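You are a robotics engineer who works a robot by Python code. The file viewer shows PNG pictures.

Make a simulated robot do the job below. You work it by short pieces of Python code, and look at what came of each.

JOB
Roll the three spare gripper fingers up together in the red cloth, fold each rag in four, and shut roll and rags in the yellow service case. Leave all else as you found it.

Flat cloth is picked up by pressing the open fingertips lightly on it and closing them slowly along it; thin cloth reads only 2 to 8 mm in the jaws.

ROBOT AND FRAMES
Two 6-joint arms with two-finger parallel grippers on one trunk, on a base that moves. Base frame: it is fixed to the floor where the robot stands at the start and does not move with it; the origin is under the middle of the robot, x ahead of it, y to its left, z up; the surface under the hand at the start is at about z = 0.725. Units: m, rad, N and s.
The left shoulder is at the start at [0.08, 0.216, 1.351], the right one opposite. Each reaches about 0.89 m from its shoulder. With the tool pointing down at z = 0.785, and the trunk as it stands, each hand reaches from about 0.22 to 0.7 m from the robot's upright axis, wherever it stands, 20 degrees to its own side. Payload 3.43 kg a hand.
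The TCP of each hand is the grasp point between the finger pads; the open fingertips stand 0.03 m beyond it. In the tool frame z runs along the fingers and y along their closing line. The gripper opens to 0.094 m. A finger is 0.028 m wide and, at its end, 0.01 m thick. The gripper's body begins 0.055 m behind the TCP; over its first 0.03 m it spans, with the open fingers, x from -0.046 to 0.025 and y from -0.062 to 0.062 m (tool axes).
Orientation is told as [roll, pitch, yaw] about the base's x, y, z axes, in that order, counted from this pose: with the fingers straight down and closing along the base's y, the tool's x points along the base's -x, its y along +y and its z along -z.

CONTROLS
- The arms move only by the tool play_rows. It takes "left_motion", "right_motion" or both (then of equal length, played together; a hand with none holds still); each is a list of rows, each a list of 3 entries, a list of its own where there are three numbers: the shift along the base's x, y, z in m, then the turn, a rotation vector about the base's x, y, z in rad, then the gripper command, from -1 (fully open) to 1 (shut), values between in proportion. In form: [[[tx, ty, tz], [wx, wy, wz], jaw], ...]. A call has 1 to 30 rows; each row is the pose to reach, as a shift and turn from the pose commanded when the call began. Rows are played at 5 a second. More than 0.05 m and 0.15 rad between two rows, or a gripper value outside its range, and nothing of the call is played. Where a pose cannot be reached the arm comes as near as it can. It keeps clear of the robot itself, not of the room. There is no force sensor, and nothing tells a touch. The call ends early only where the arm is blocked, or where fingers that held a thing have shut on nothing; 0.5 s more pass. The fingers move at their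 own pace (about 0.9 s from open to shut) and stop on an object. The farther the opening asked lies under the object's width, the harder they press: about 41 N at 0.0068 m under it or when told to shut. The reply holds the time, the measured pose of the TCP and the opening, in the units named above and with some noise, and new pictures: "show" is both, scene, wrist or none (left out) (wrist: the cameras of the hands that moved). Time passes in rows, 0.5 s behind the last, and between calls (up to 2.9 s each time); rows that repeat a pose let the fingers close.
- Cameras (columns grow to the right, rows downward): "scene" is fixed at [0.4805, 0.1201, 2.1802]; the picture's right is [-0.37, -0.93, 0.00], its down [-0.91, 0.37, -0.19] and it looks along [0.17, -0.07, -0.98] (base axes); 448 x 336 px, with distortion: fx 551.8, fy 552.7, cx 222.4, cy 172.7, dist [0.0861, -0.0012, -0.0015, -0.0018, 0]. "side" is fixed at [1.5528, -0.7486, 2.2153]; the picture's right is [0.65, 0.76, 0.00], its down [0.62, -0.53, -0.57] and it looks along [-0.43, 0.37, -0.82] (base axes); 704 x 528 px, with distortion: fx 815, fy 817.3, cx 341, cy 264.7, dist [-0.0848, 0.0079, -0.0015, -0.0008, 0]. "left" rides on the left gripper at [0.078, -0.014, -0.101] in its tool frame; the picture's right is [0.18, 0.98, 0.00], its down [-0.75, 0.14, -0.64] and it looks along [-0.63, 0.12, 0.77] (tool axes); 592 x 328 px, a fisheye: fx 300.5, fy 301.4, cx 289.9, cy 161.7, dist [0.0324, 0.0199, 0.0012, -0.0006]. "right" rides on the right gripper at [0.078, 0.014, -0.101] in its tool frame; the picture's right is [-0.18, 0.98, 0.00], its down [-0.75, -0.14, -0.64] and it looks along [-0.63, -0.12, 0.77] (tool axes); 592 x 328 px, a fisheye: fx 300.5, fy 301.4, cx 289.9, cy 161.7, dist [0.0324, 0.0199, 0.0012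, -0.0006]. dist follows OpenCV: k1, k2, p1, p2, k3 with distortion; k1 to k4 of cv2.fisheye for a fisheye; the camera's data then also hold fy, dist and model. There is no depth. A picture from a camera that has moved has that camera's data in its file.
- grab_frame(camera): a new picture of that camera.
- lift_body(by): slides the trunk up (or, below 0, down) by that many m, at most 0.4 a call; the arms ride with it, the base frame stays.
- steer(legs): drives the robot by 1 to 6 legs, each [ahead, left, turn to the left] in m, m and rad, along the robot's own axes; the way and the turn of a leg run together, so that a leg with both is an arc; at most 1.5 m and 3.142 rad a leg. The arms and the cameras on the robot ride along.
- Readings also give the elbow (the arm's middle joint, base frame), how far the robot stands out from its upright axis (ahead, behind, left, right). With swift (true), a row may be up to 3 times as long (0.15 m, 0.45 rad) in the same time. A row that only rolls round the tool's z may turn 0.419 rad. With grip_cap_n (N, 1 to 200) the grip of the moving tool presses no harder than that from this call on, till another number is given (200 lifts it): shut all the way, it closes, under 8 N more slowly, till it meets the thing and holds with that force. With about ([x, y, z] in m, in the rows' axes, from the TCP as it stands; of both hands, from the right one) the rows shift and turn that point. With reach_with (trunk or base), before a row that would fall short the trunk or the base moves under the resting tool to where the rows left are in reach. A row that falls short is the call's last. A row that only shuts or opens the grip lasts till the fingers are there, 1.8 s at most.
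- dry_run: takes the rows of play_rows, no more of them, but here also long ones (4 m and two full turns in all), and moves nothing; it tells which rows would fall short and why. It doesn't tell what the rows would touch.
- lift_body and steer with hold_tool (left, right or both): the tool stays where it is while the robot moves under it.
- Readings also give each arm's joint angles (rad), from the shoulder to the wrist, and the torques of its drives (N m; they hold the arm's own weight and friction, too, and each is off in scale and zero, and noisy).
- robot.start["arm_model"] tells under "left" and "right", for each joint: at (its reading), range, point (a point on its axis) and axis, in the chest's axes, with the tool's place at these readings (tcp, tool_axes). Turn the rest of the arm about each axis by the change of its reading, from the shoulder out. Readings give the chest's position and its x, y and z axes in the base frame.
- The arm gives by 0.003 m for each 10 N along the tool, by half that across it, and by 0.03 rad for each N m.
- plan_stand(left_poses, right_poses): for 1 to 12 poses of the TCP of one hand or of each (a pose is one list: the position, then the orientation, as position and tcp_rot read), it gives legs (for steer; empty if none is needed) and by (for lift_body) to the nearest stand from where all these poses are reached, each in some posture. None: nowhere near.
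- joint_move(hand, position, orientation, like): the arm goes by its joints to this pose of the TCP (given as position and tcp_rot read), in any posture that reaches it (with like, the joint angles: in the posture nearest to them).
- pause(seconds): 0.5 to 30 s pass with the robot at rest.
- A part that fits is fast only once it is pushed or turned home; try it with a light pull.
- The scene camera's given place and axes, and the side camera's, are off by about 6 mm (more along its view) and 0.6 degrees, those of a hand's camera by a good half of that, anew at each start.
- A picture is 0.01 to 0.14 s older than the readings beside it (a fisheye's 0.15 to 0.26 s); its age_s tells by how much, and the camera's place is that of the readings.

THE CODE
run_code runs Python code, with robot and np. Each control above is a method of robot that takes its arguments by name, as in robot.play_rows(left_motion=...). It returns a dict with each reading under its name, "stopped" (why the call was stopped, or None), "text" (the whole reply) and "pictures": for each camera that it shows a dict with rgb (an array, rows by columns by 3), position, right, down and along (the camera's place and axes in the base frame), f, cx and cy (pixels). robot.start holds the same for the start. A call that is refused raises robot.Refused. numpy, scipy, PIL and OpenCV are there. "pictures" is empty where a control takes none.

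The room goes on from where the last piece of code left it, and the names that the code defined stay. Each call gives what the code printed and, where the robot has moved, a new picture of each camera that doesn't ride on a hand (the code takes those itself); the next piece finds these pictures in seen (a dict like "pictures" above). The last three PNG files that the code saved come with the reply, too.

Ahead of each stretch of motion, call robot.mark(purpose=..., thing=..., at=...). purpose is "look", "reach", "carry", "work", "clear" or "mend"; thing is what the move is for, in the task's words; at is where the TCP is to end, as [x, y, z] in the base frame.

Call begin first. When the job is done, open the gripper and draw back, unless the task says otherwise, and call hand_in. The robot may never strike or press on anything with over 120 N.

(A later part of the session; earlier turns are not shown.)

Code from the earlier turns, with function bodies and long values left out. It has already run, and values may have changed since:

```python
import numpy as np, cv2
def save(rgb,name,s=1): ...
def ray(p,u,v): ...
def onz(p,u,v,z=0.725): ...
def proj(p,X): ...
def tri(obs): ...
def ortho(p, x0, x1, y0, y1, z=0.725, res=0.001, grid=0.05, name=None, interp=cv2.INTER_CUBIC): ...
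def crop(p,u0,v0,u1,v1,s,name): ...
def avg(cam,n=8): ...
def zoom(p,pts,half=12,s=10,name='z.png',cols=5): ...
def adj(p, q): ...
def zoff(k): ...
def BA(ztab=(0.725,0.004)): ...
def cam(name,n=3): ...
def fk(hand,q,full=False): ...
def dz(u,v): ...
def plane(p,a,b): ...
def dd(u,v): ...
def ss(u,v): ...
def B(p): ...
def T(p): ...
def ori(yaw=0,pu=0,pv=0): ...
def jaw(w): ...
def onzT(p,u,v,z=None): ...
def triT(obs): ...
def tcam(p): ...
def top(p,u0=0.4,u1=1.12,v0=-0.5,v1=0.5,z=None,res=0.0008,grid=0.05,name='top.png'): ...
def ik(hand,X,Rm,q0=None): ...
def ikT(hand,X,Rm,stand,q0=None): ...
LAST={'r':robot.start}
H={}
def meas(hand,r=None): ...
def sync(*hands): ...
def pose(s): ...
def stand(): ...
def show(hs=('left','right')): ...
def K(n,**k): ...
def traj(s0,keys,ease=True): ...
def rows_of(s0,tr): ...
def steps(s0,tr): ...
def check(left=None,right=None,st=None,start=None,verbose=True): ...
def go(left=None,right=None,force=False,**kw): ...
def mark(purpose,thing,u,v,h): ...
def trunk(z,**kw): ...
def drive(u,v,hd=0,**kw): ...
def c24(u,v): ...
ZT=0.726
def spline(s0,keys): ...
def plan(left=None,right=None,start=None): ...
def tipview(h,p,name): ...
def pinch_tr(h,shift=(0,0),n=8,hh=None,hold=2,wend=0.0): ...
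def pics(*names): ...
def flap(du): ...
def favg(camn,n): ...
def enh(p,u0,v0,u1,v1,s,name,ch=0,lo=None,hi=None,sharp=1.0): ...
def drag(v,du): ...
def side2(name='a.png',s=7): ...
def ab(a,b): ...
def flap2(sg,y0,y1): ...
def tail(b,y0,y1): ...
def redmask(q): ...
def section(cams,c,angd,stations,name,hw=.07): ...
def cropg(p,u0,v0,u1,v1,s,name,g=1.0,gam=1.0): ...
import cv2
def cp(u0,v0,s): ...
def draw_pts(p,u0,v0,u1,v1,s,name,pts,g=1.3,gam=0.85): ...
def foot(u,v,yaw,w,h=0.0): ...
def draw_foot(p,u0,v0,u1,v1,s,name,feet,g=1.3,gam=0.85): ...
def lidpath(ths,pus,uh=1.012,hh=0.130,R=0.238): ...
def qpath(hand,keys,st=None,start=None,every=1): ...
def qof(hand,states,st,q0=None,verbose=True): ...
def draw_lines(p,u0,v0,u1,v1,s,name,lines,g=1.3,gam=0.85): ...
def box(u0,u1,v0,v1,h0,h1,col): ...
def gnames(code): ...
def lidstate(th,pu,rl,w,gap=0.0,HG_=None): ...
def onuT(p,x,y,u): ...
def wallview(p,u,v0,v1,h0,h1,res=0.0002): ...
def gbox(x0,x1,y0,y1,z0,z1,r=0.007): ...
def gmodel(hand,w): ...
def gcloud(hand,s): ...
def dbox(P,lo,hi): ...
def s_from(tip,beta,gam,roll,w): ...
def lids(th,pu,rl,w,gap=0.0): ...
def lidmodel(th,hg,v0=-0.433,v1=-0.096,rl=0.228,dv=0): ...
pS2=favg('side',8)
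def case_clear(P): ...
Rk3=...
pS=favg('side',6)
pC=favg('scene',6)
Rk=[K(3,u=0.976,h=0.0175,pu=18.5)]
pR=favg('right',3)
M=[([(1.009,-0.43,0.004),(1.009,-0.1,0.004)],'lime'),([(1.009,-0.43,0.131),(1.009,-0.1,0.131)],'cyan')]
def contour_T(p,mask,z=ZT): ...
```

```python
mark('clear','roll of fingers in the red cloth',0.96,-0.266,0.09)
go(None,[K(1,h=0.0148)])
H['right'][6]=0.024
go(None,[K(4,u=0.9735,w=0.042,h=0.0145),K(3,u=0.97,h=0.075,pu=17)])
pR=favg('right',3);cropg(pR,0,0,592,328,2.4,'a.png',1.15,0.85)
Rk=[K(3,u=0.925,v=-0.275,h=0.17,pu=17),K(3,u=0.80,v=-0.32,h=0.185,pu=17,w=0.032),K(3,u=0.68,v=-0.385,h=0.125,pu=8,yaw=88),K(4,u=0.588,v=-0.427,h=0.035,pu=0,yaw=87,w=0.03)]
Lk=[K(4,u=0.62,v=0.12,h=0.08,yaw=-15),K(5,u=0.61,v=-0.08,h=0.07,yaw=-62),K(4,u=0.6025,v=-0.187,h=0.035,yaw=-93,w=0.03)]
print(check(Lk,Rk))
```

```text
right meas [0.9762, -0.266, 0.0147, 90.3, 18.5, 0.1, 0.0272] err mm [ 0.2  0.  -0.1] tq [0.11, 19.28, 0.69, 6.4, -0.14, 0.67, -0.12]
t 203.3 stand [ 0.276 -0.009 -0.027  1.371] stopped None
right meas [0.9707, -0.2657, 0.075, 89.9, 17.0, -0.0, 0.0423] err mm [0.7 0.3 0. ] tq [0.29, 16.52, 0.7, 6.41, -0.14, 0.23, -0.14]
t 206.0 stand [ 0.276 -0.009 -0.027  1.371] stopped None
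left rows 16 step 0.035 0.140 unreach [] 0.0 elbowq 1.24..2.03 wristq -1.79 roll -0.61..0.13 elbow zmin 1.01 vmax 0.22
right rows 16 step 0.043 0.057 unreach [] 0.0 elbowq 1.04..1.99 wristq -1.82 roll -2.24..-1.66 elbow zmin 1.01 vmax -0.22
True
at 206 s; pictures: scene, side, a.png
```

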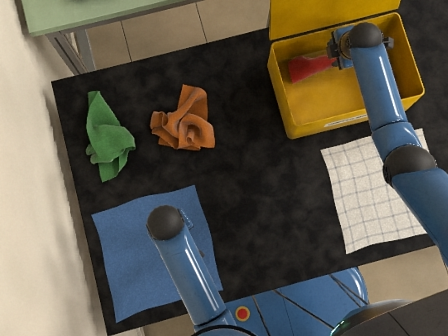

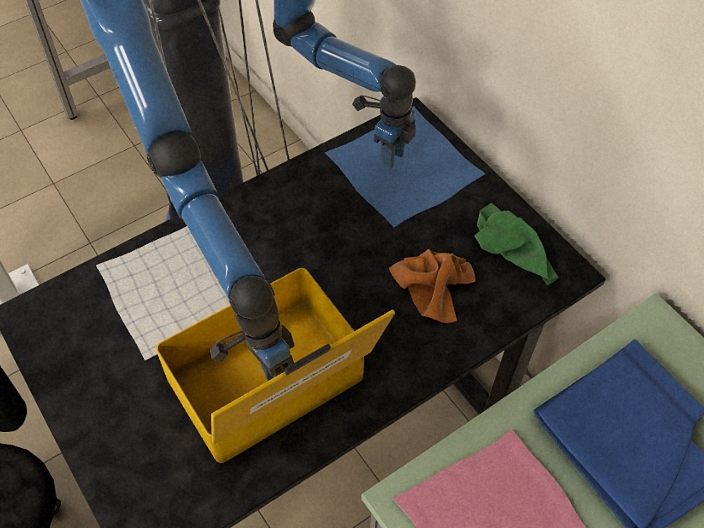

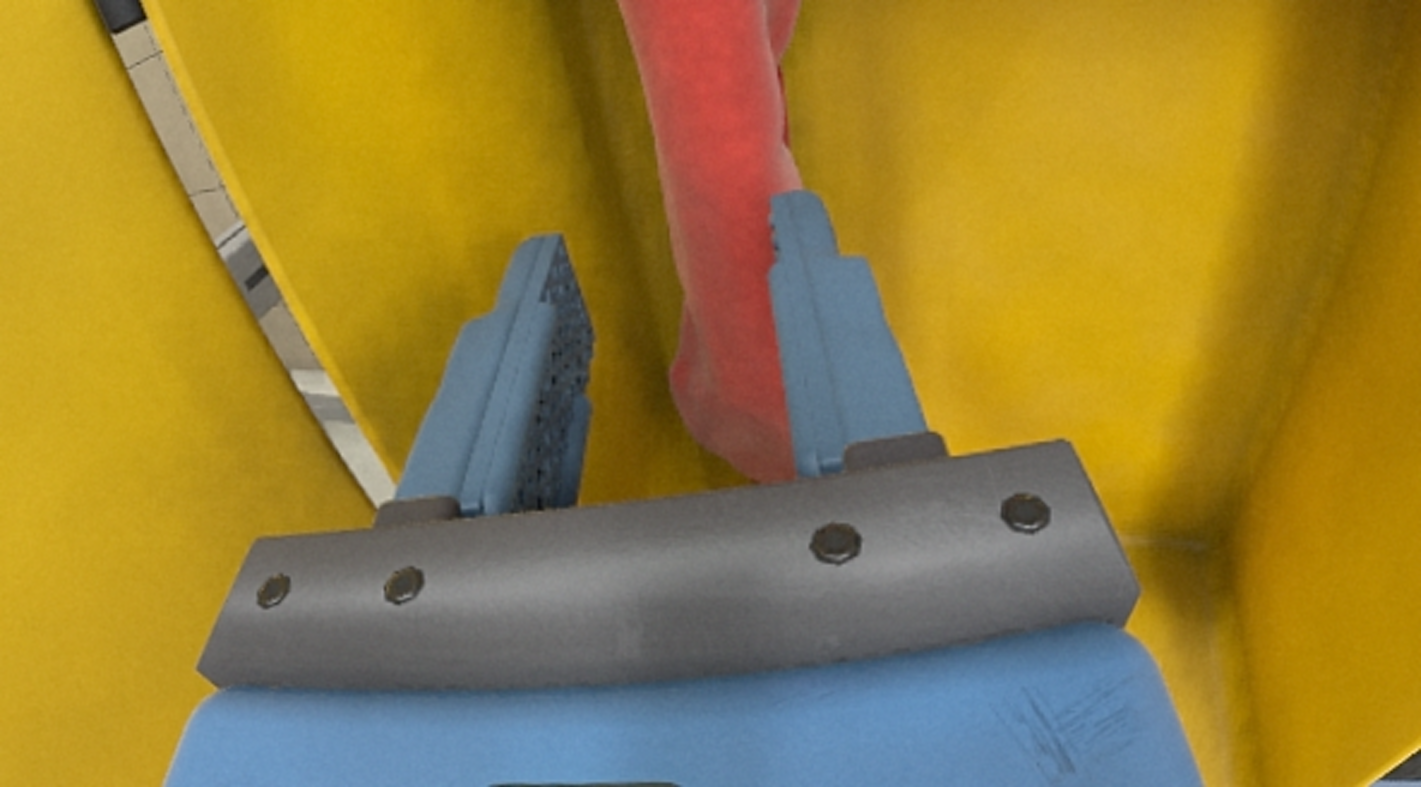

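```python
tr,_=plan(Lk,Rk)
print(min(case_clear(np.vstack(gcloud('right',s))) for s in tr['right']))
mark('reach','checked rag',0.588,-0.427,0.035)
go(Lk,Rk)
pL=favg('left',3);pR=favg('right',3);pC=favg('scene',8)
draw_foot(pL,150,0,450,200,4,'a.png',[(0.6025,-0.187,-93,0.03,0.0)],1.1,1)
draw_foot(pR,130,0,430,200,4,'b.png',[(0.588,-0.427,87,0.03,0.0)],1.0,1)
cropg(pC,255,0,448,150,7,'c.png',1.2,0.85)
```

```text
0.01696352571819315
left meas [0.6029, -0.1749, 0.0397, -89.0, -0.1, -0.1, 0.03] err mm [ 0.4 12.1  4.7] tq [0.36, 12.86, 0.0, 7.27, 0.0, -0.08, 0.04]
right meas [0.5882, -0.4272, 0.0339, 87.2, -0.2, 0.0, 0.0293] err mm [ 0.2 -0.2 -1.1] tq [-0.45, 5.09, 0.76, 7.06, -0.13, -0.13, -0.04]
t 209.8 stand [ 0.276 -0.009 -0.027  1.371] stopped None
at 210 s; pictures: scene, side, a.png, b.png, c.png
```

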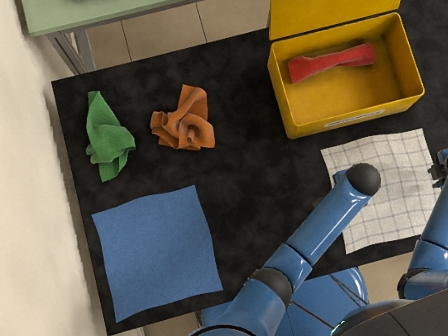

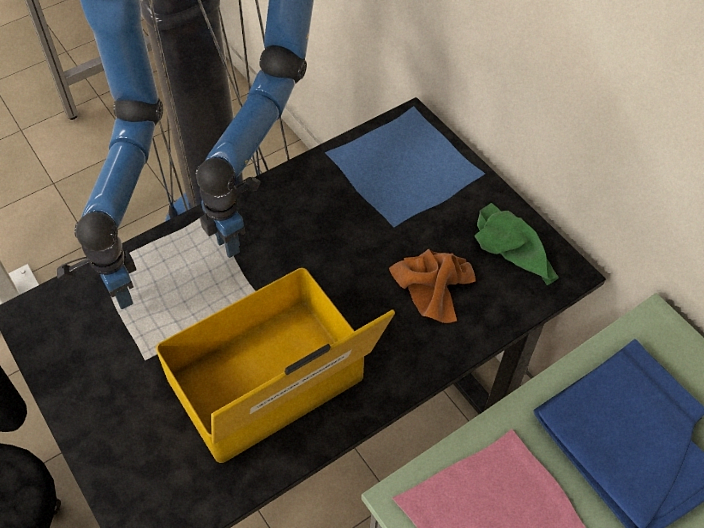

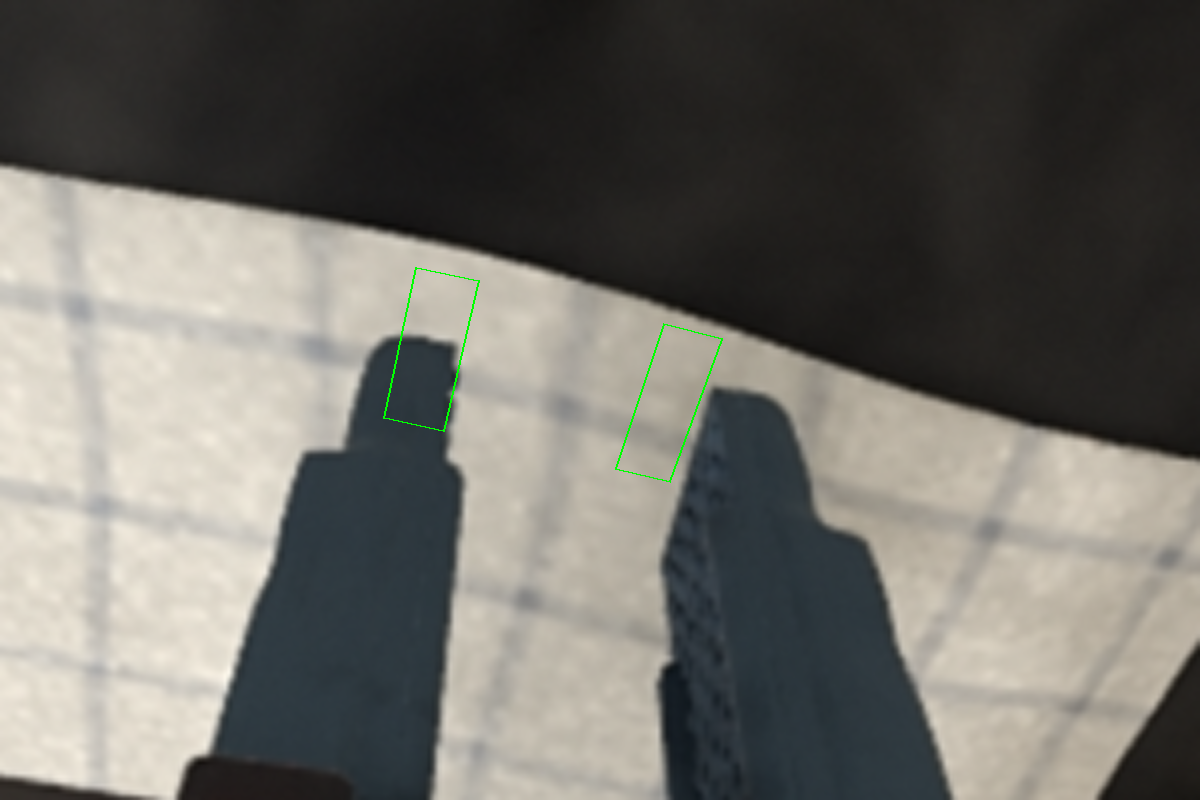

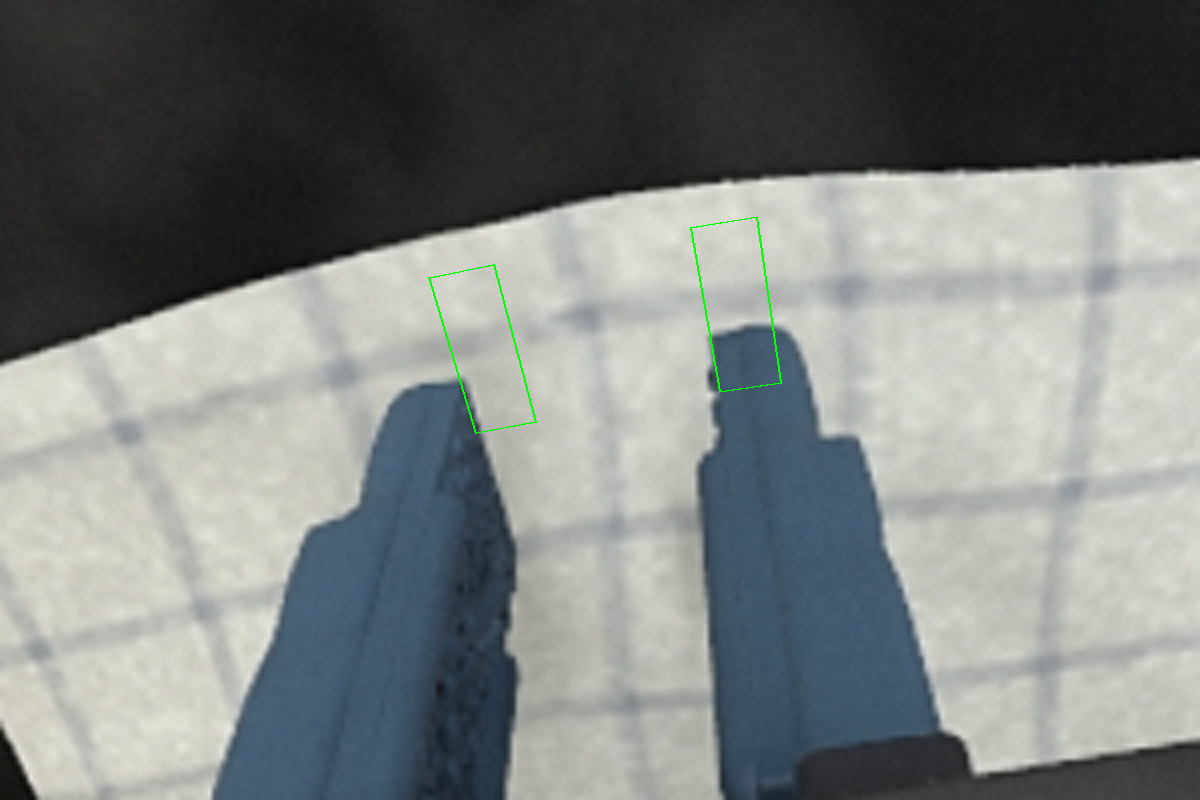

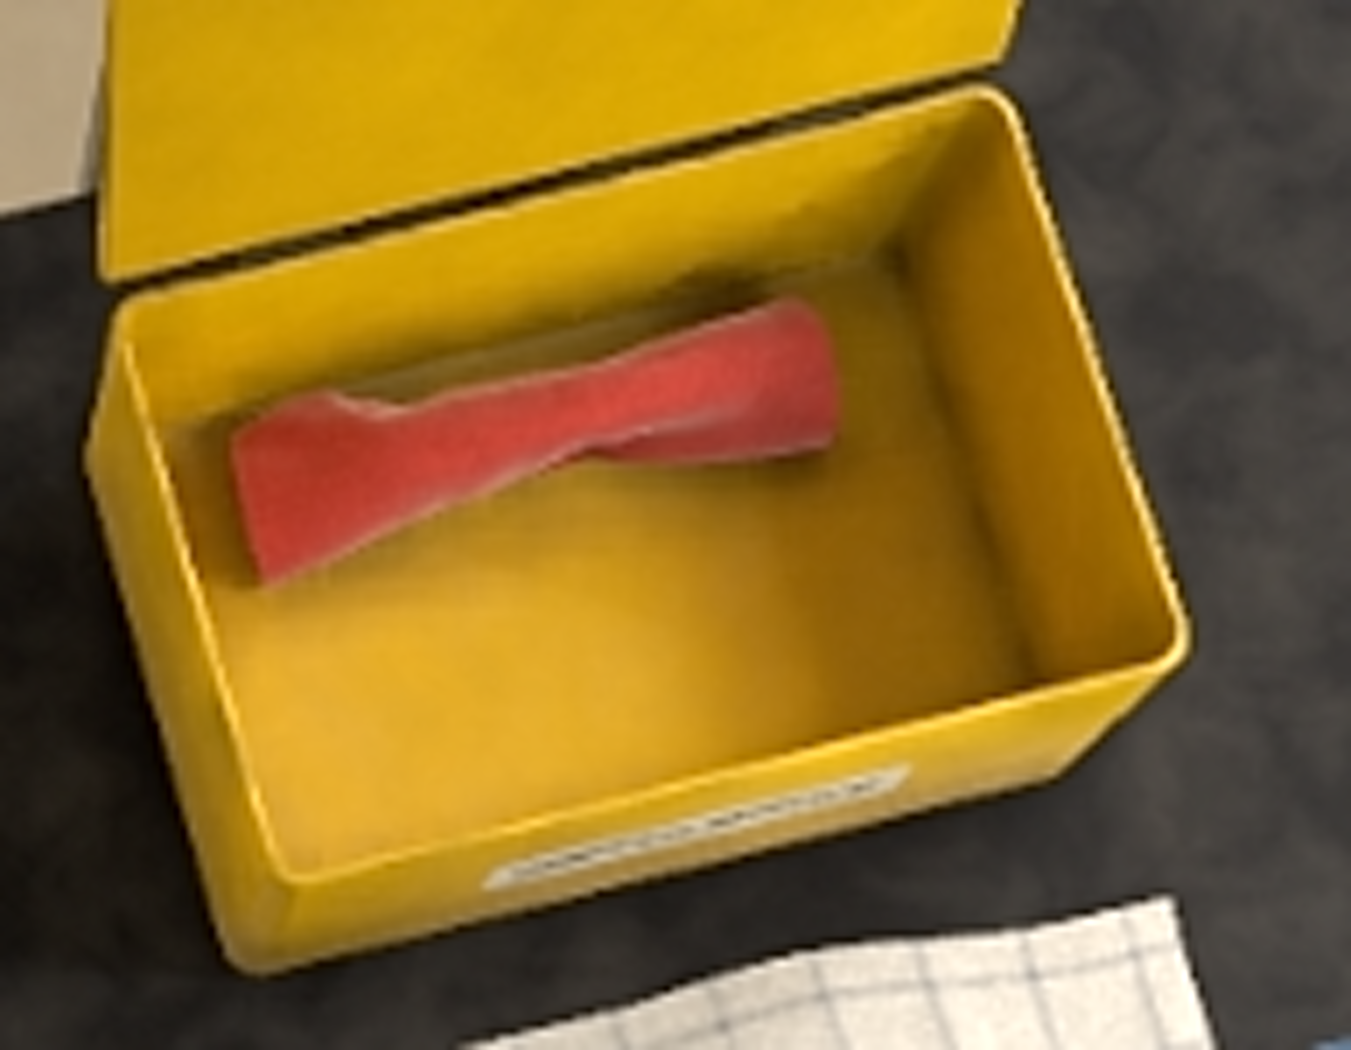

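```python
print(LAST['r']['text'])
print(H)
```

```text
t: 209.8
left_position: [0.5801, -0.2399, 0.7957]
left_tcp_rot: [-0.002, -0.002, -1.663]
left_width: 0.03
left_joint angles: [-0.993, 0.281, 0.0, 1.307, 0.003, -1.587, -0.56]
left_joint torques: [0.36, 12.86, 0.0, 7.27, 0.0, -0.08, 0.04]
left_elbow: [0.437, 0.045, 1.033]
left hand out of reach, approached as far as the arm can: row 16 (row 16: the arm would meet the robot's body; short by 0.014 m and 0.07 rad)
right_position: [0.5379, -0.4892, 0.7899]
right_tcp_rot: [0.003, 0.0, 1.412]
right_width: 0.0293
right_joint angles: [0.712, -0.131, 0.0, 1.782, -0.003, -1.655, -2.236]
right_joint torques: [-0.45, 5.09, 0.76, 7.06, -0.13, -0.13, -0.04]
right_elbow: [0.321, -0.255, 1.007]
left joints allow a turn about the tool's z of: [2.443, -3.491]
right joints allow a turn about the tool's z of: [5.236, -0.698]
trunk travel left (down, up): [-0.702, 0.138]
robot x, y, heading: [0.2754, -0.0433, -0.108]
stands out: [0.38, 0.38, 0.33, 0.52]
chest position: [0.2731, -0.0397, 1.3706]
chest axes: [[0.9939, -0.1102, -0.0003], [0.1102, 0.9939, 0.0002], [0.0002, -0.0003, 1.0]]
{'left': array([ 6.025e-01, -1.870e-01,  3.500e-02, -9.300e+01,  0.000e+00,
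        0.000e+00,  3.000e-02]), 'right': array([ 5.88000000e-01, -4.27000000e-01,  3.50000000e-02,  8.70000000e+01,
        0.00000000e+00,  2.01010692e-01,  3.00000000e-02])}
at 210 s; pictures: none, as the robot has not moved
```

```python
sync('left');print(H['left'])
_go0=go
def dry(left=None,right=None,verbose=True):
    tr,n=plan(left,right)
    kw={h+'_motion':rows_of(H[h],tr[h][:30]) for h in tr}
    t=robot.dry_run(**kw)['text']
    if verbose: print('dry:',t[:600])
    return 'every row is in reach' in t and 'short' not in t
def go(left=None,right=None,**kw):
    if not dry(left,right,False):
        dry(left,right);raise RuntimeError('dry run not ok')
    r=_go0(left,right,**kw)
    bad=[l for l in LAST['r']['text'].split('\n') if 'reach' in l or 'short' in l]
    if bad:
        print(bad);sync(*[h for h,k in(('left',left),('right',right)) if k is not None]);raise RuntimeError('fell short')
    return r
for v in(-0.174,-0.178,-0.182,-0.187):
    print(v,dry([K(3,u=0.6025,v=v,h=-0.0015,yaw=-93,pu=0,pv=0)],[K(3,h=-0.0015)]))
```

```text
[ 6.02863086e-01 -1.74855415e-01  3.97001200e-02 -8.89829959e+01
 -1.12539452e-01 -1.16607483e-01  3.00000000e-02]
dry: left hand would fall short: row 2, 3 (row 2: the arm would meet the robot's body; short by 0.015 m and 0.017 rad; no clear posture reaches the last pose from here; it does with the base -0.071 m ahead and -0.071 to the left; it does with the tool turned by [-0.262, 0.035, 0.0] rad about the base axes; with reach_with the robot looks for a place from which the rows are in reach)
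-0.174 False
dry: left hand would fall short: row 1, 2, 3 (row 1: the arm would meet the robot's body; short by 0.011 m and 0.017 rad; no clear posture reaches the last pose from here; it does with the base -0.071 m ahead and -0.071 to the left; it does with the tool turned by [-0.262, 0.035, 0.0] rad about the base axes; with reach_with the robot looks for a place from which the rows are in reach)
-0.178 False
dry: left hand would fall short: row 1, 2, 3 (row 1: the arm would meet the robot's body; short by 0.012 m and 0.017 rad; no clear posture reaches the last pose from here; it does with the base -0.071 m ahead and -0.071 to the left; it does with the tool turned by [-0.262, 0.035, 0.0] rad about the base axes; with reach_with the robot looks for a place from which the rows are in reach)
-0.182 False
dry: left hand would fall short: row 1, 2, 3 (row 1: the arm would meet the robot's body; short by 0.013 m and 0.017 rad; no clear posture reaches the last pose from here; it does with the base -0.071 m ahead and -0.071 to the left; it does with the tool turned by [-0.262, 0.035, 0.0] rad about the base axes; with reach_with the robot looks for a place from which the rows are in reach)
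-0.187 False
at 210 s; pictures: scene, side
```

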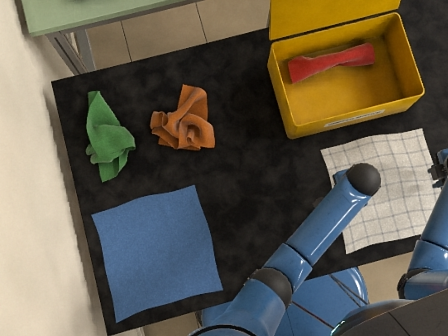

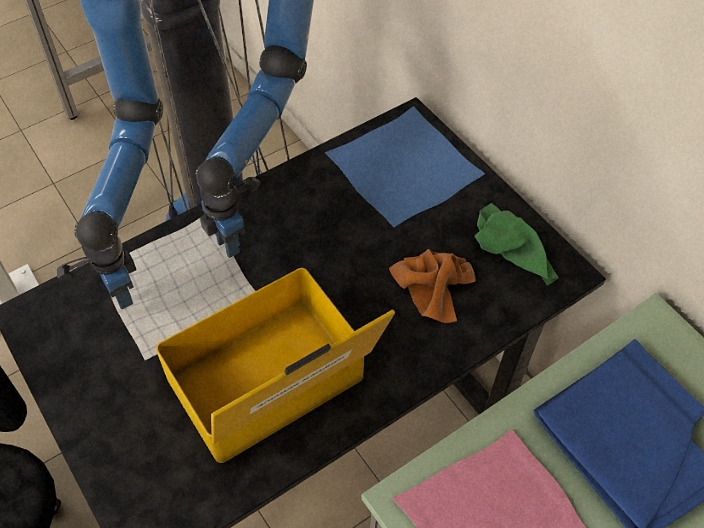

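```python
c4L=cp(150,0,4);c4R=cp(130,0,4)
print(onzT(pL,*c4L(567,407),ZT+0.0007),onzT(pL,*c4L(590,281),ZT+0.0007),onzT(pR,*c4R(583,317),ZT+0.0007),onzT(pR,*c4R(560,208),ZT+0.0007))
for pv in(-8,-11,-14):
    print(pv,dry([K(2,u=0.6015,v=-0.186,h=0.015,yaw=-92,pu=0,pv=pv),K(2,h=0.001)],[K(2,h=0.012),K(2,h=-0.0015)]))
```

```text
[ 0.60617251 -0.19131807  0.7267    ] [ 0.60516486 -0.16862996  0.7267    ] [ 0.59135452 -0.43026968  0.7267    ] [ 0.59005474 -0.44811291  0.7267    ]
dry: every row is in reach
-8 True
dry: every row is in reach
-11 True
dry: every row is in reach
-14 True
at 210 s; pictures: scene, side
```

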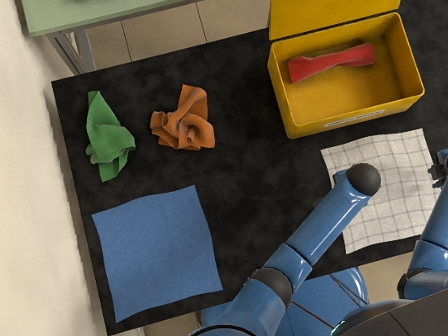

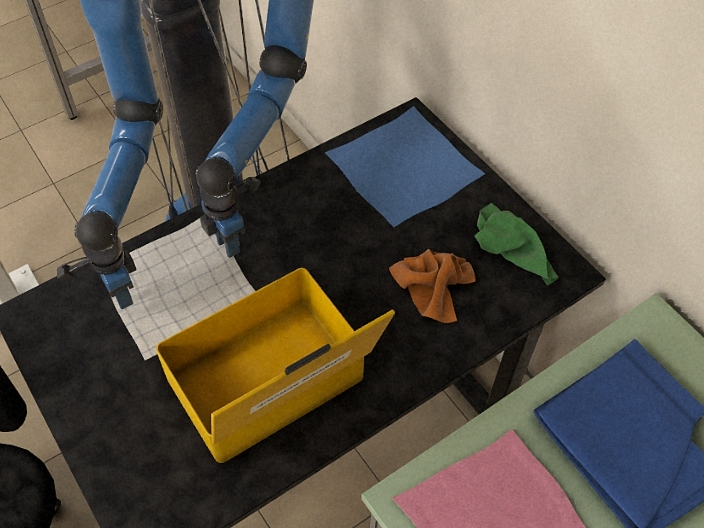

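```python
mark('reach','checked rag',0.590,-0.428,0.0)
go([K(2,u=0.6035,v=-0.188,h=0.012,yaw=-92,pu=0,pv=-9),K(2,h=0.0003)],[K(2,u=0.590,v=-0.428,h=0.008,pv=0),K(2,h=-0.0015)])
mark('work','checked rag',0.66,-0.31,0.15)
go(pinch_tr('left'),pinch_tr('right'))
a,b=side2('a.png')
```

```text
left meas [0.6035, -0.1879, 0.0026, -92.4, 0.1, -8.8, 0.03] err mm [0.  0.1 2.3] tq [0.51, 11.35, -0.13, 5.39, -0.03, 0.06, -0.03]
right meas [0.5902, -0.4276, 0.0008, 87.2, -0.1, -0.2, 0.0293] err mm [0.2 0.4 2.3] tq [0.05, 3.81, 0.75, 4.24, -0.26, 0.16, -0.07]
t 210.9 stand [ 0.274 -0.008 -0.027  1.371] stopped None
left meas [0.6039, -0.1881, 0.0025, -92.3, 0.3, -9.1, 0.0022] err mm [ 0.4 -0.1  2.2] tq [0.35, 10.19, 0.22, 5.44, -0.18, -0.02, -0.04]
right meas [0.5905, -0.4284, 0.0007, 87.1, -0.0, -0.4, 0.0022] err mm [ 0.5 -0.4  2.2] tq [0.14, 3.59, 0.68, 4.68, -0.19, 0.17, -0.11]
t 215.5 stand [ 0.275 -0.008 -0.027  1.371] stopped None
at 216 s; pictures: scene, side, a.png
```

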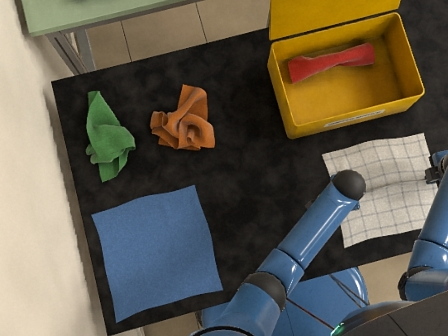

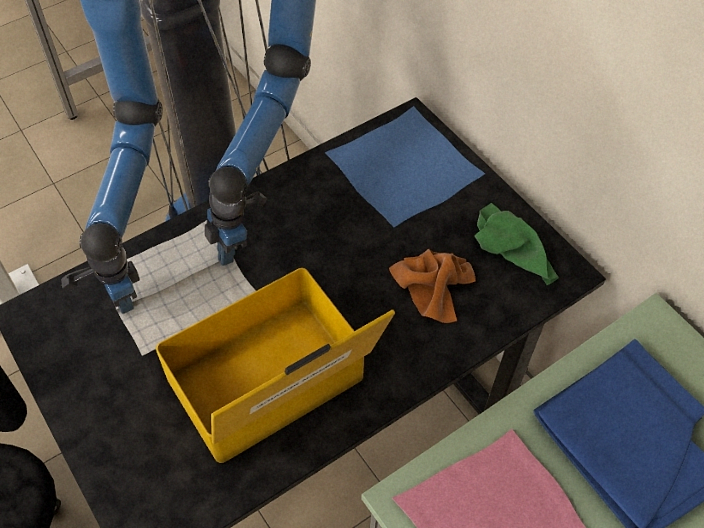

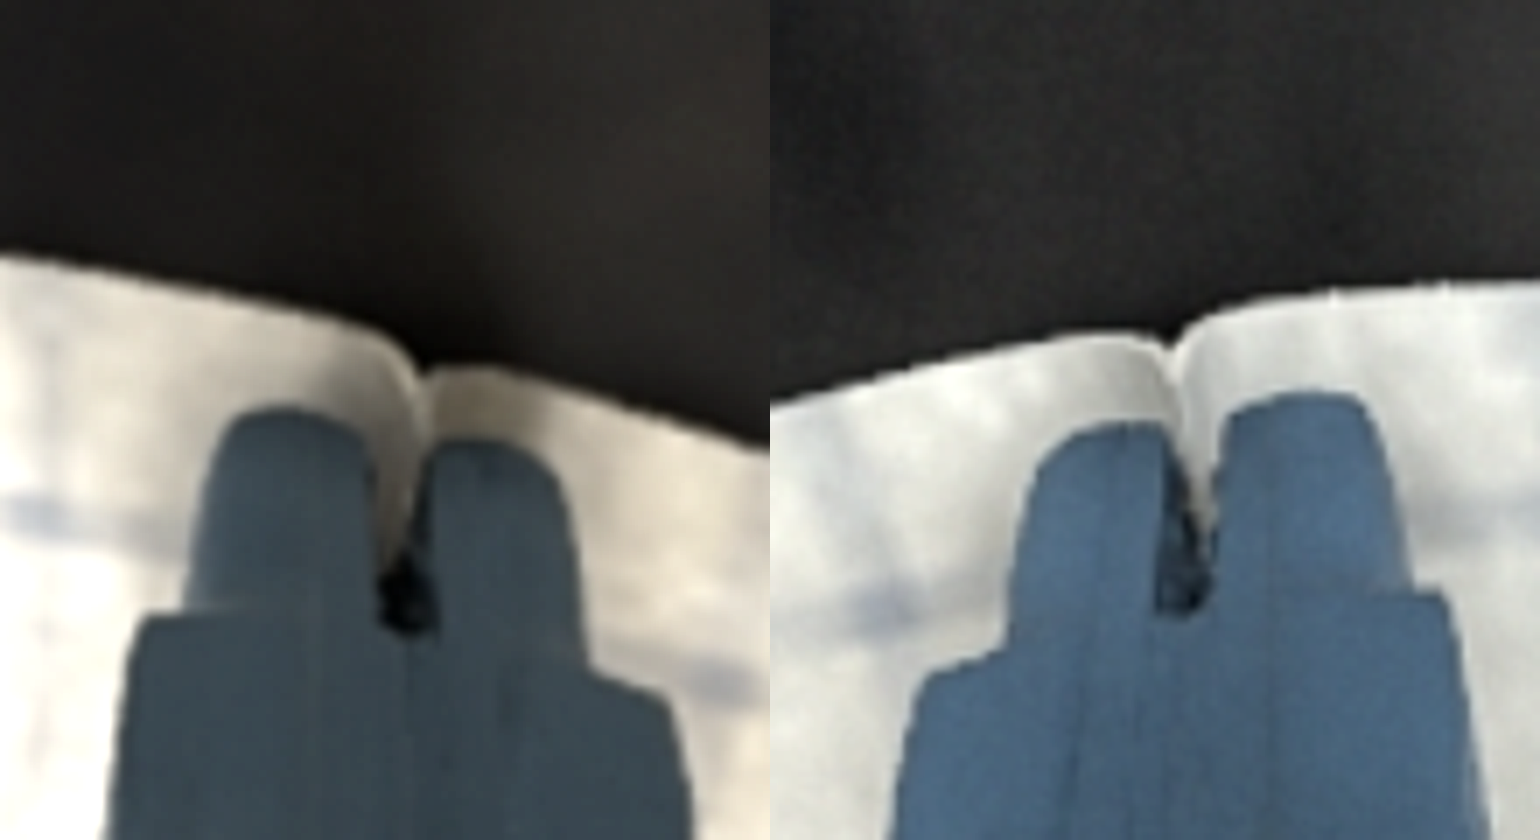

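```python
def two(keys,vL,vR):
    Lk=[];Rk=[]
    for n,d in keys:
        d=dict(d);dv=d.pop('dv',0);eL=d.pop('L',{});eR=d.pop('R',{})
        Lk.append(K(n,**{**d,'v':vL+dv,**eL}));Rk.append(K(n,**{**d,'v':vR+dv,**eR}))
    return Lk,Rk
Lk,Rk=two([(2,dict(u=0.60,h=0.045,dv=0.012,L=dict(u=0.606),R=dict(u=0.596))),(2,dict(u=0.625,h=0.10,dv=0.05,L=dict(u=0.627,pv=-5))),(2,dict(u=0.665,h=0.142,dv=0.095)),(2,dict(u=0.685,h=0.152,dv=0.115,L=dict(yaw=-90,pv=0),R=dict(yaw=90)))],-0.188,-0.4295)
print(check(Lk,Rk))
go(Lk,Rk)
pS=favg('side',5);pL=favg('left',3);pR=favg('right',3)
cropg(pS,110,150,330,330,6,'a.png',1.1,0.9)
cropg(pL,100,0,500,240,3.2,'b.png',1.1,1);cropg(pR,80,0,480,240,3.2,'c.png',1.0,1)
```

```text
left rows 8 step 0.040 0.052 unreach [] 0.0 elbowq 1.31..1.74 wristq -1.95 roll -0.87..-0.66 elbow zmin 1.02 vmax 0.13
right rows 8 step 0.041 0.029 unreach [7] 0.002 elbowq 1.73..2.02 wristq -2.01 roll -2.22..-1.84 elbow zmin 1.01 vmax -0.22
False
left rows 8 step 0.040 0.052 unreach [] 0.0 elbowq 1.31..1.74 wristq -1.95 roll -0.87..-0.66 elbow zmin 1.02 vmax 0.13
right rows 8 step 0.041 0.029 unreach [7] 0.002 elbowq 1.73..2.02 wristq -2.01 roll -2.22..-1.84 elbow zmin 1.01 vmax -0.22
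Traceback (most recent call last):
  File "code112", line 9, in <module>
    go(Lk,Rk)
    ~~^^^^^^^
  File "code109", line 12, in go
    r=_go0(left,right,**kw)
RuntimeError: plan not ok
at 216 s; pictures: scene, side
```

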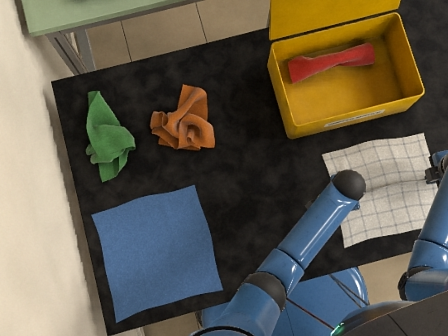

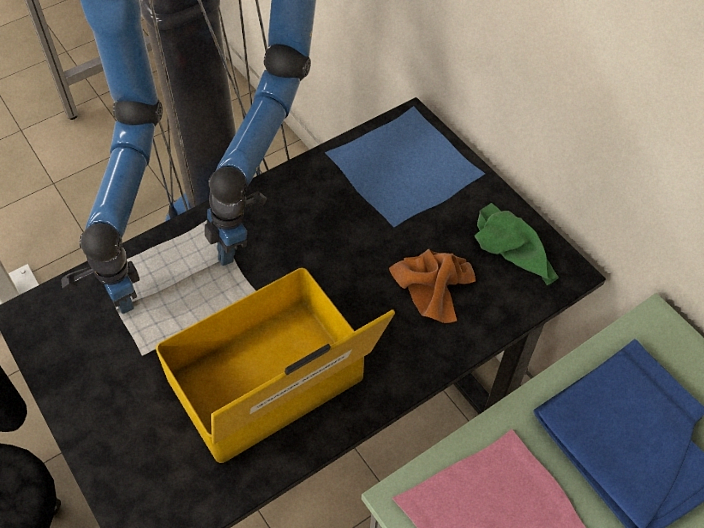

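```python
Lk,Rk=two([(2,dict(u=0.60,h=0.045,dv=0.012,L=dict(u=0.606),R=dict(u=0.596))),(2,dict(u=0.625,h=0.10,dv=0.05,pu=4,L=dict(u=0.627))),(2,dict(u=0.665,h=0.14,dv=0.095,pu=8)),(2,dict(u=0.685,h=0.15,dv=0.115,pu=10,L=dict(yaw=-90),R=dict(yaw=90)))],-0.188,-0.4295)
go(Lk,Rk)
pS=favg('side',5);pL=favg('left',3);pR=favg('right',3)
cropg(pS,110,150,330,330,6,'a.png',1.1,0.9)
cropg(pL,100,0,500,240,3.2,'b.png',1.1,1);cropg(pR,80,0,480,240,3.2,'c.png',1.0,1)
```

```text
left meas [0.6853, -0.0723, 0.1507, -90.1, 10.1, -8.9, 0.0022] err mm [0.3 0.7 0.7] tq [0.4, 10.3, -0.03, 6.75, -0.07, 0.1, 0.06]
right meas [0.685, -0.3135, 0.1498, 89.8, 10.0, -0.2, 0.002] err mm [ 0.   1.  -0.2] tq [0.71, 5.7, 0.76, 6.54, -0.15, 0.32, -0.16]
t 217.6 stand [ 0.276 -0.009 -0.027  1.371] stopped None
at 218 s; pictures: scene, side, a.png, b.png, c.png
```

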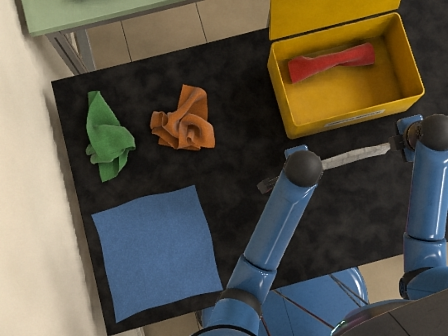

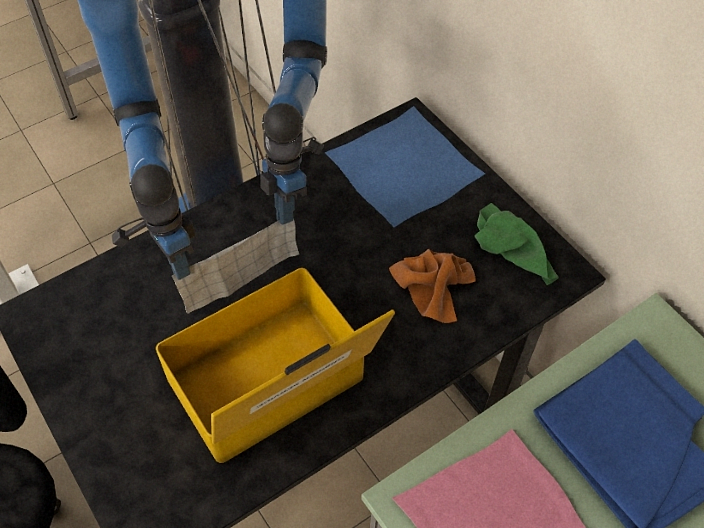

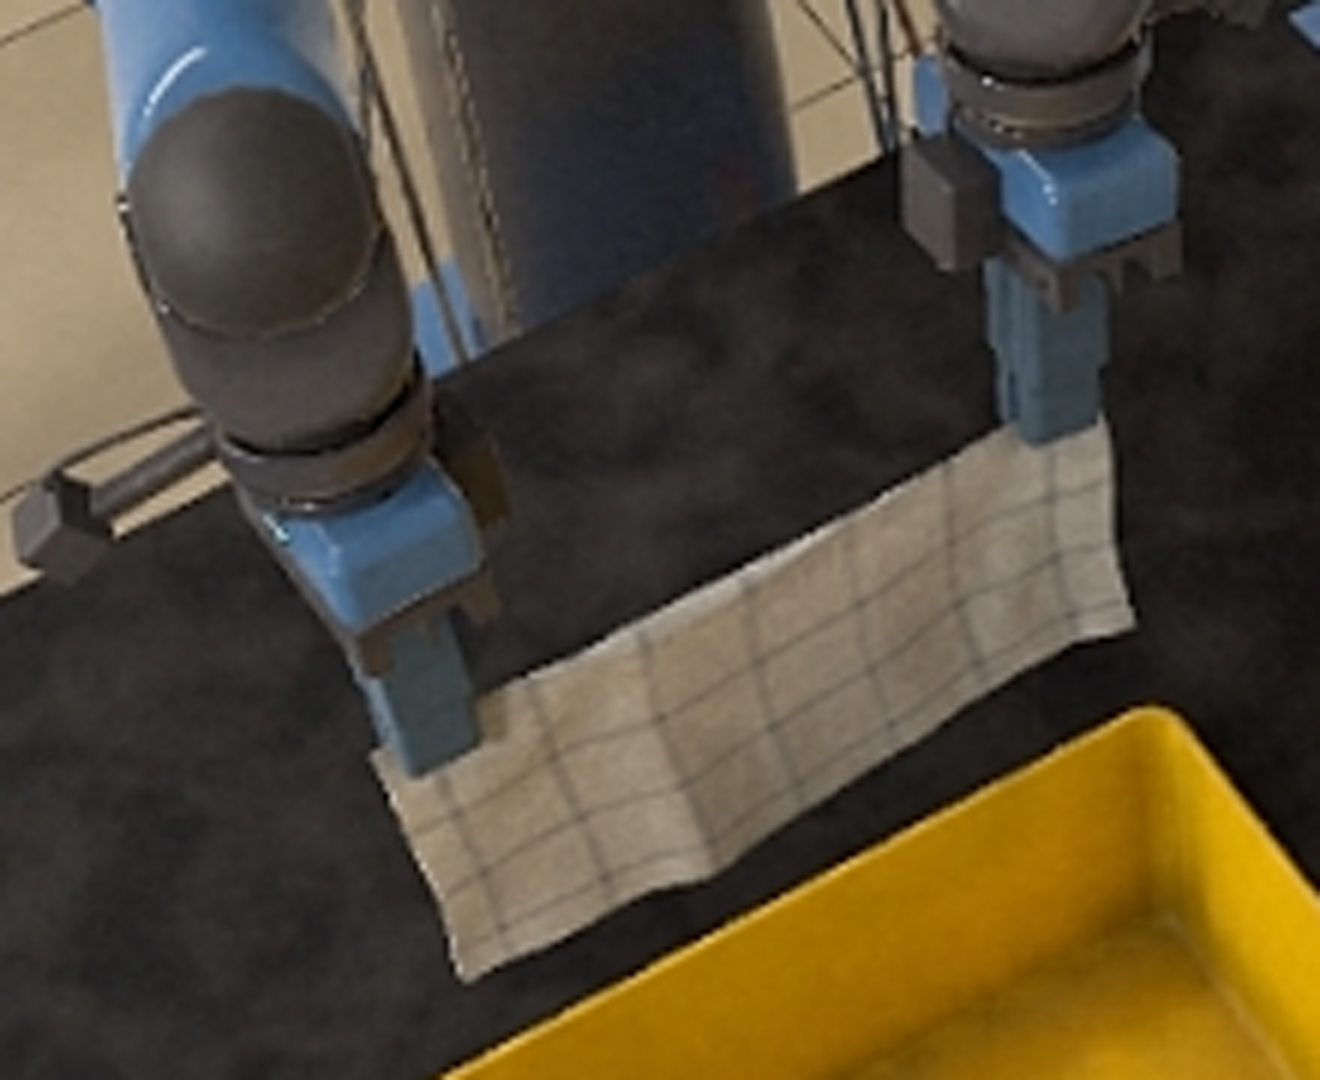

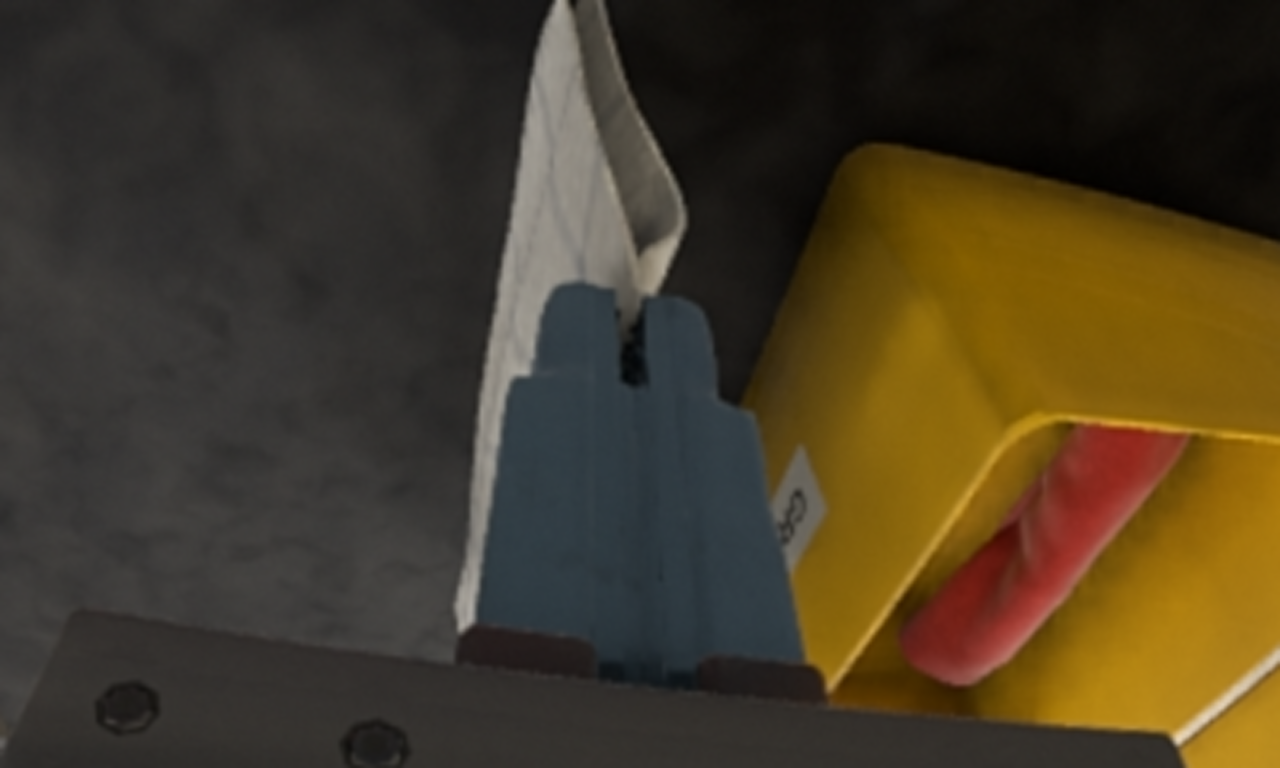

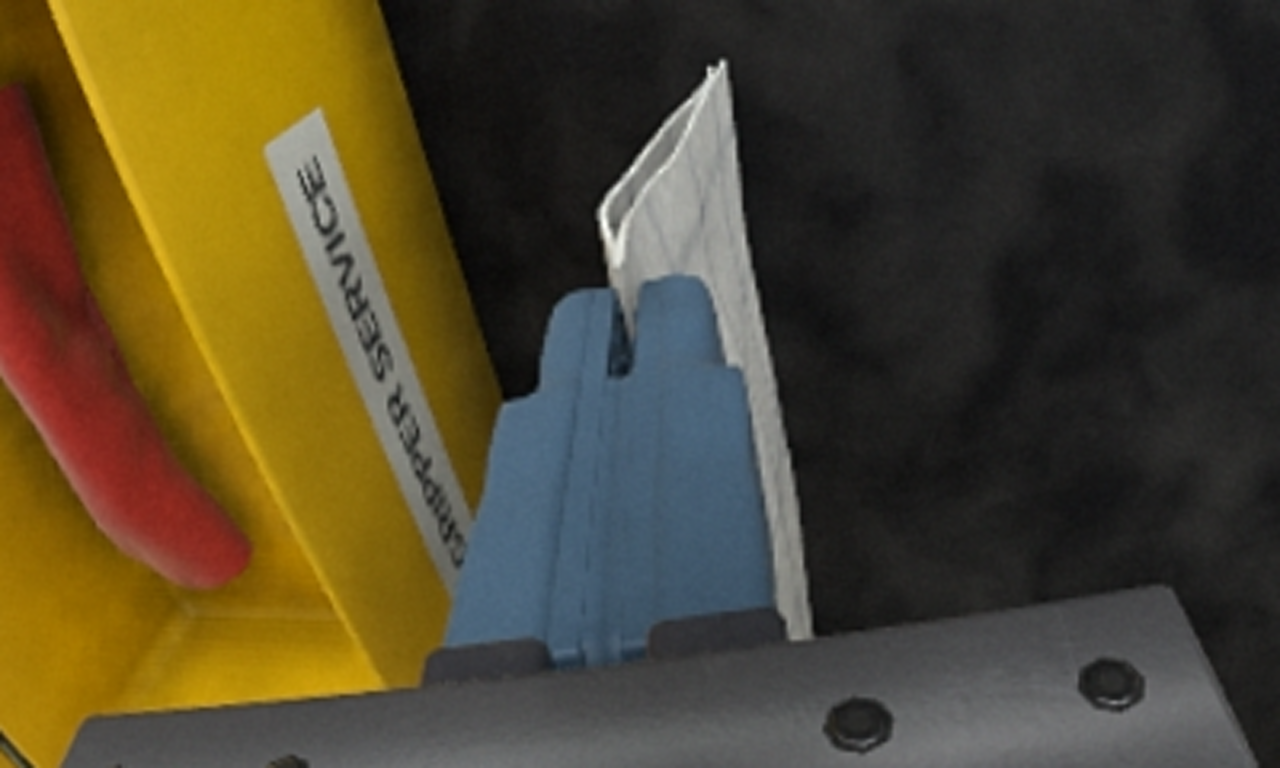

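```python
vL,vR=H['left'][1],H['right'][1]
Lk,Rk=two([(2,dict(u=0.655,h=0.124,pu=11)),(2,dict(u=0.605,h=0.082,pu=15)),(2,dict(u=0.555,h=0.036,pu=20)),(2,dict(u=0.522,h=0.012,pu=25))],vL,vR)
print(check(Lk,Rk),dry(Lk,Rk))
```

```text
left rows 8 step 0.037 0.050 unreach [] 0.0 elbowq 1.76..1.90 wristq -1.71 roll -0.85..-0.19 elbow zmin 1.01 vmax 0.26
right rows 8 step 0.037 0.050 unreach [] 0.0 elbowq 1.99..2.14 wristq -1.80 roll -2.63..-1.87 elbow zmin 1.01 vmax -0.07
dry: left hand would fall short: row 6, 7, 8 (row 6: the arm would meet the robot's body; short by 0.008 m and 0.017 rad; no clear posture reaches the last pose from here; it does with the base -0.1 m ahead and 0.0 to the left; it does with the tool turned by [0.07, 0.506, -0.07] rad about the base axes; with reach_with the robot looks for a place from which the rows are in reach)
right hand would fall short: row 4, 5, 6, 7, 8 (row 4: the arm would meet the robot's body; short by 0.01 m and 0.017 rad; no clear posture reaches the last pose from here; it does with the base 0.1 m ahead and 0.0 to the
True False
at 218 s; pictures: scene, side
```

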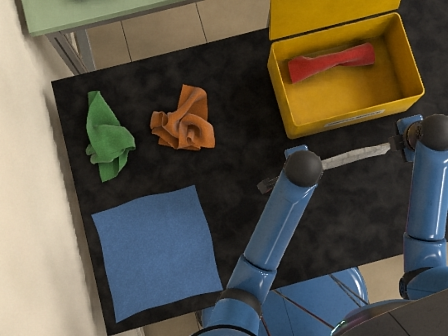

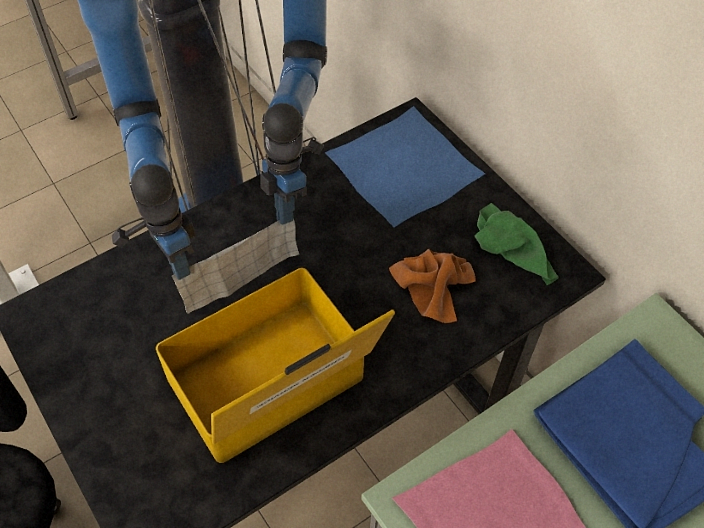

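```python
for dv in(0,0.03,0.06):
  for pu in(0,8,15,22):
    Lk,Rk=two([(2,dict(u=0.66,h=0.124,pu=9,dv=dv*.6)),(2,dict(u=0.613,h=0.082,pu=(9+pu)/2,dv=dv*.9)),(2,dict(u=0.565,h=0.036,pu=pu,dv=dv)),(2,dict(u=0.533,h=0.010,pu=pu,dv=dv))],vL,vR)
    print(dv,pu,dry(Lk,None,False),dry(None,Rk,False))
```

```text
0 0 True False
0 8 True False
0 15 False False
0 22 False False
0.03 0 True True
0.03 8 True False
0.03 15 True False
0.03 22 False False
0.06 0 True True
0.06 8 True True
0.06 15 True True
0.06 22 False False
at 218 s; pictures: scene, side
```

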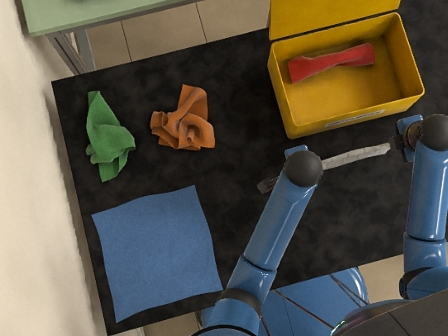

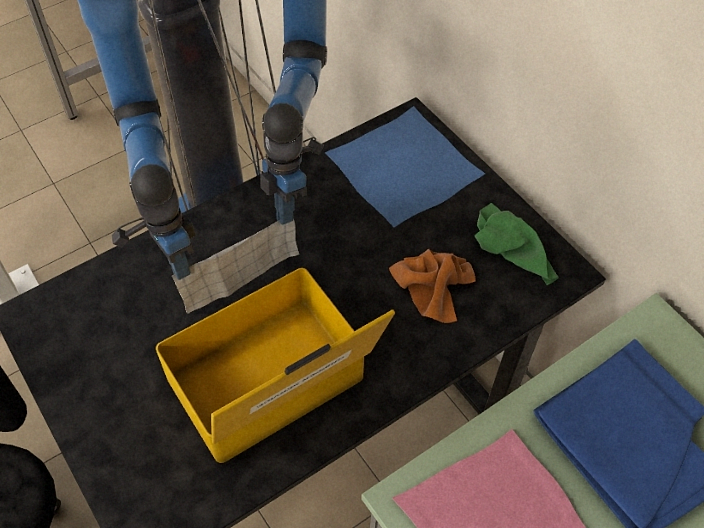

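```python
Lk,Rk=two([(3,dict(u=0.715,h=0.148,dv=0.075,pu=10)),(2,dict(u=0.69,h=0.124,pu=11,dv=0.08)),(2,dict(u=0.64,h=0.082,pu=14,dv=0.08)),(2,dict(u=0.59,h=0.036,pu=19,dv=0.08)),(2,dict(u=0.555,h=0.011,pu=22,dv=0.08))],vL,vR)
print(check(Lk,Rk),dry(Lk,Rk))
mark('work','checked rag',0.555,vR+0.08,0.011)
go(Lk,Rk)
pS=favg('side',5);pL=favg('left',3);pR=favg('right',3)
cropg(pS,130,130,370,320,5.5,'a.png',1.1,0.9)
cropg(pL,100,0,592,240,2.8,'b.png',1.1,1);cropg(pR,0,0,480,240,2.8,'c.png',1.0,1)
```

```text
left rows 11 step 0.037 0.044 unreach [] 0.0 elbowq 1.88..1.97 wristq -1.75 roll -1.07..-0.53 elbow zmin 1.01 vmax 0.30
right rows 11 step 0.037 0.044 unreach [] 0.0 elbowq 2.00..2.10 wristq -1.84 roll -1.77..-1.60 elbow zmin 1.01 vmax -0.21
dry: every row is in reach
True True
left meas [0.5551, 0.008, 0.0111, -90.2, 22.3, -8.7, 0.0022] err mm [0.1 1.  0.1] tq [-0.47, 1.19, 0.08, 7.31, -0.36, 0.06, 0.03]
right meas [0.5545, -0.2338, 0.0107, 90.0, 22.0, -0.1, 0.002] err mm [-0.5  0.7 -0.3] tq [0.02, -3.06, 0.74, 6.88, -0.3, 0.41, -0.1]
t 221.1 stand [ 0.275 -0.009 -0.021  1.371] stopped None
at 221 s; pictures: scene, side, a.png, b.png, c.png
```

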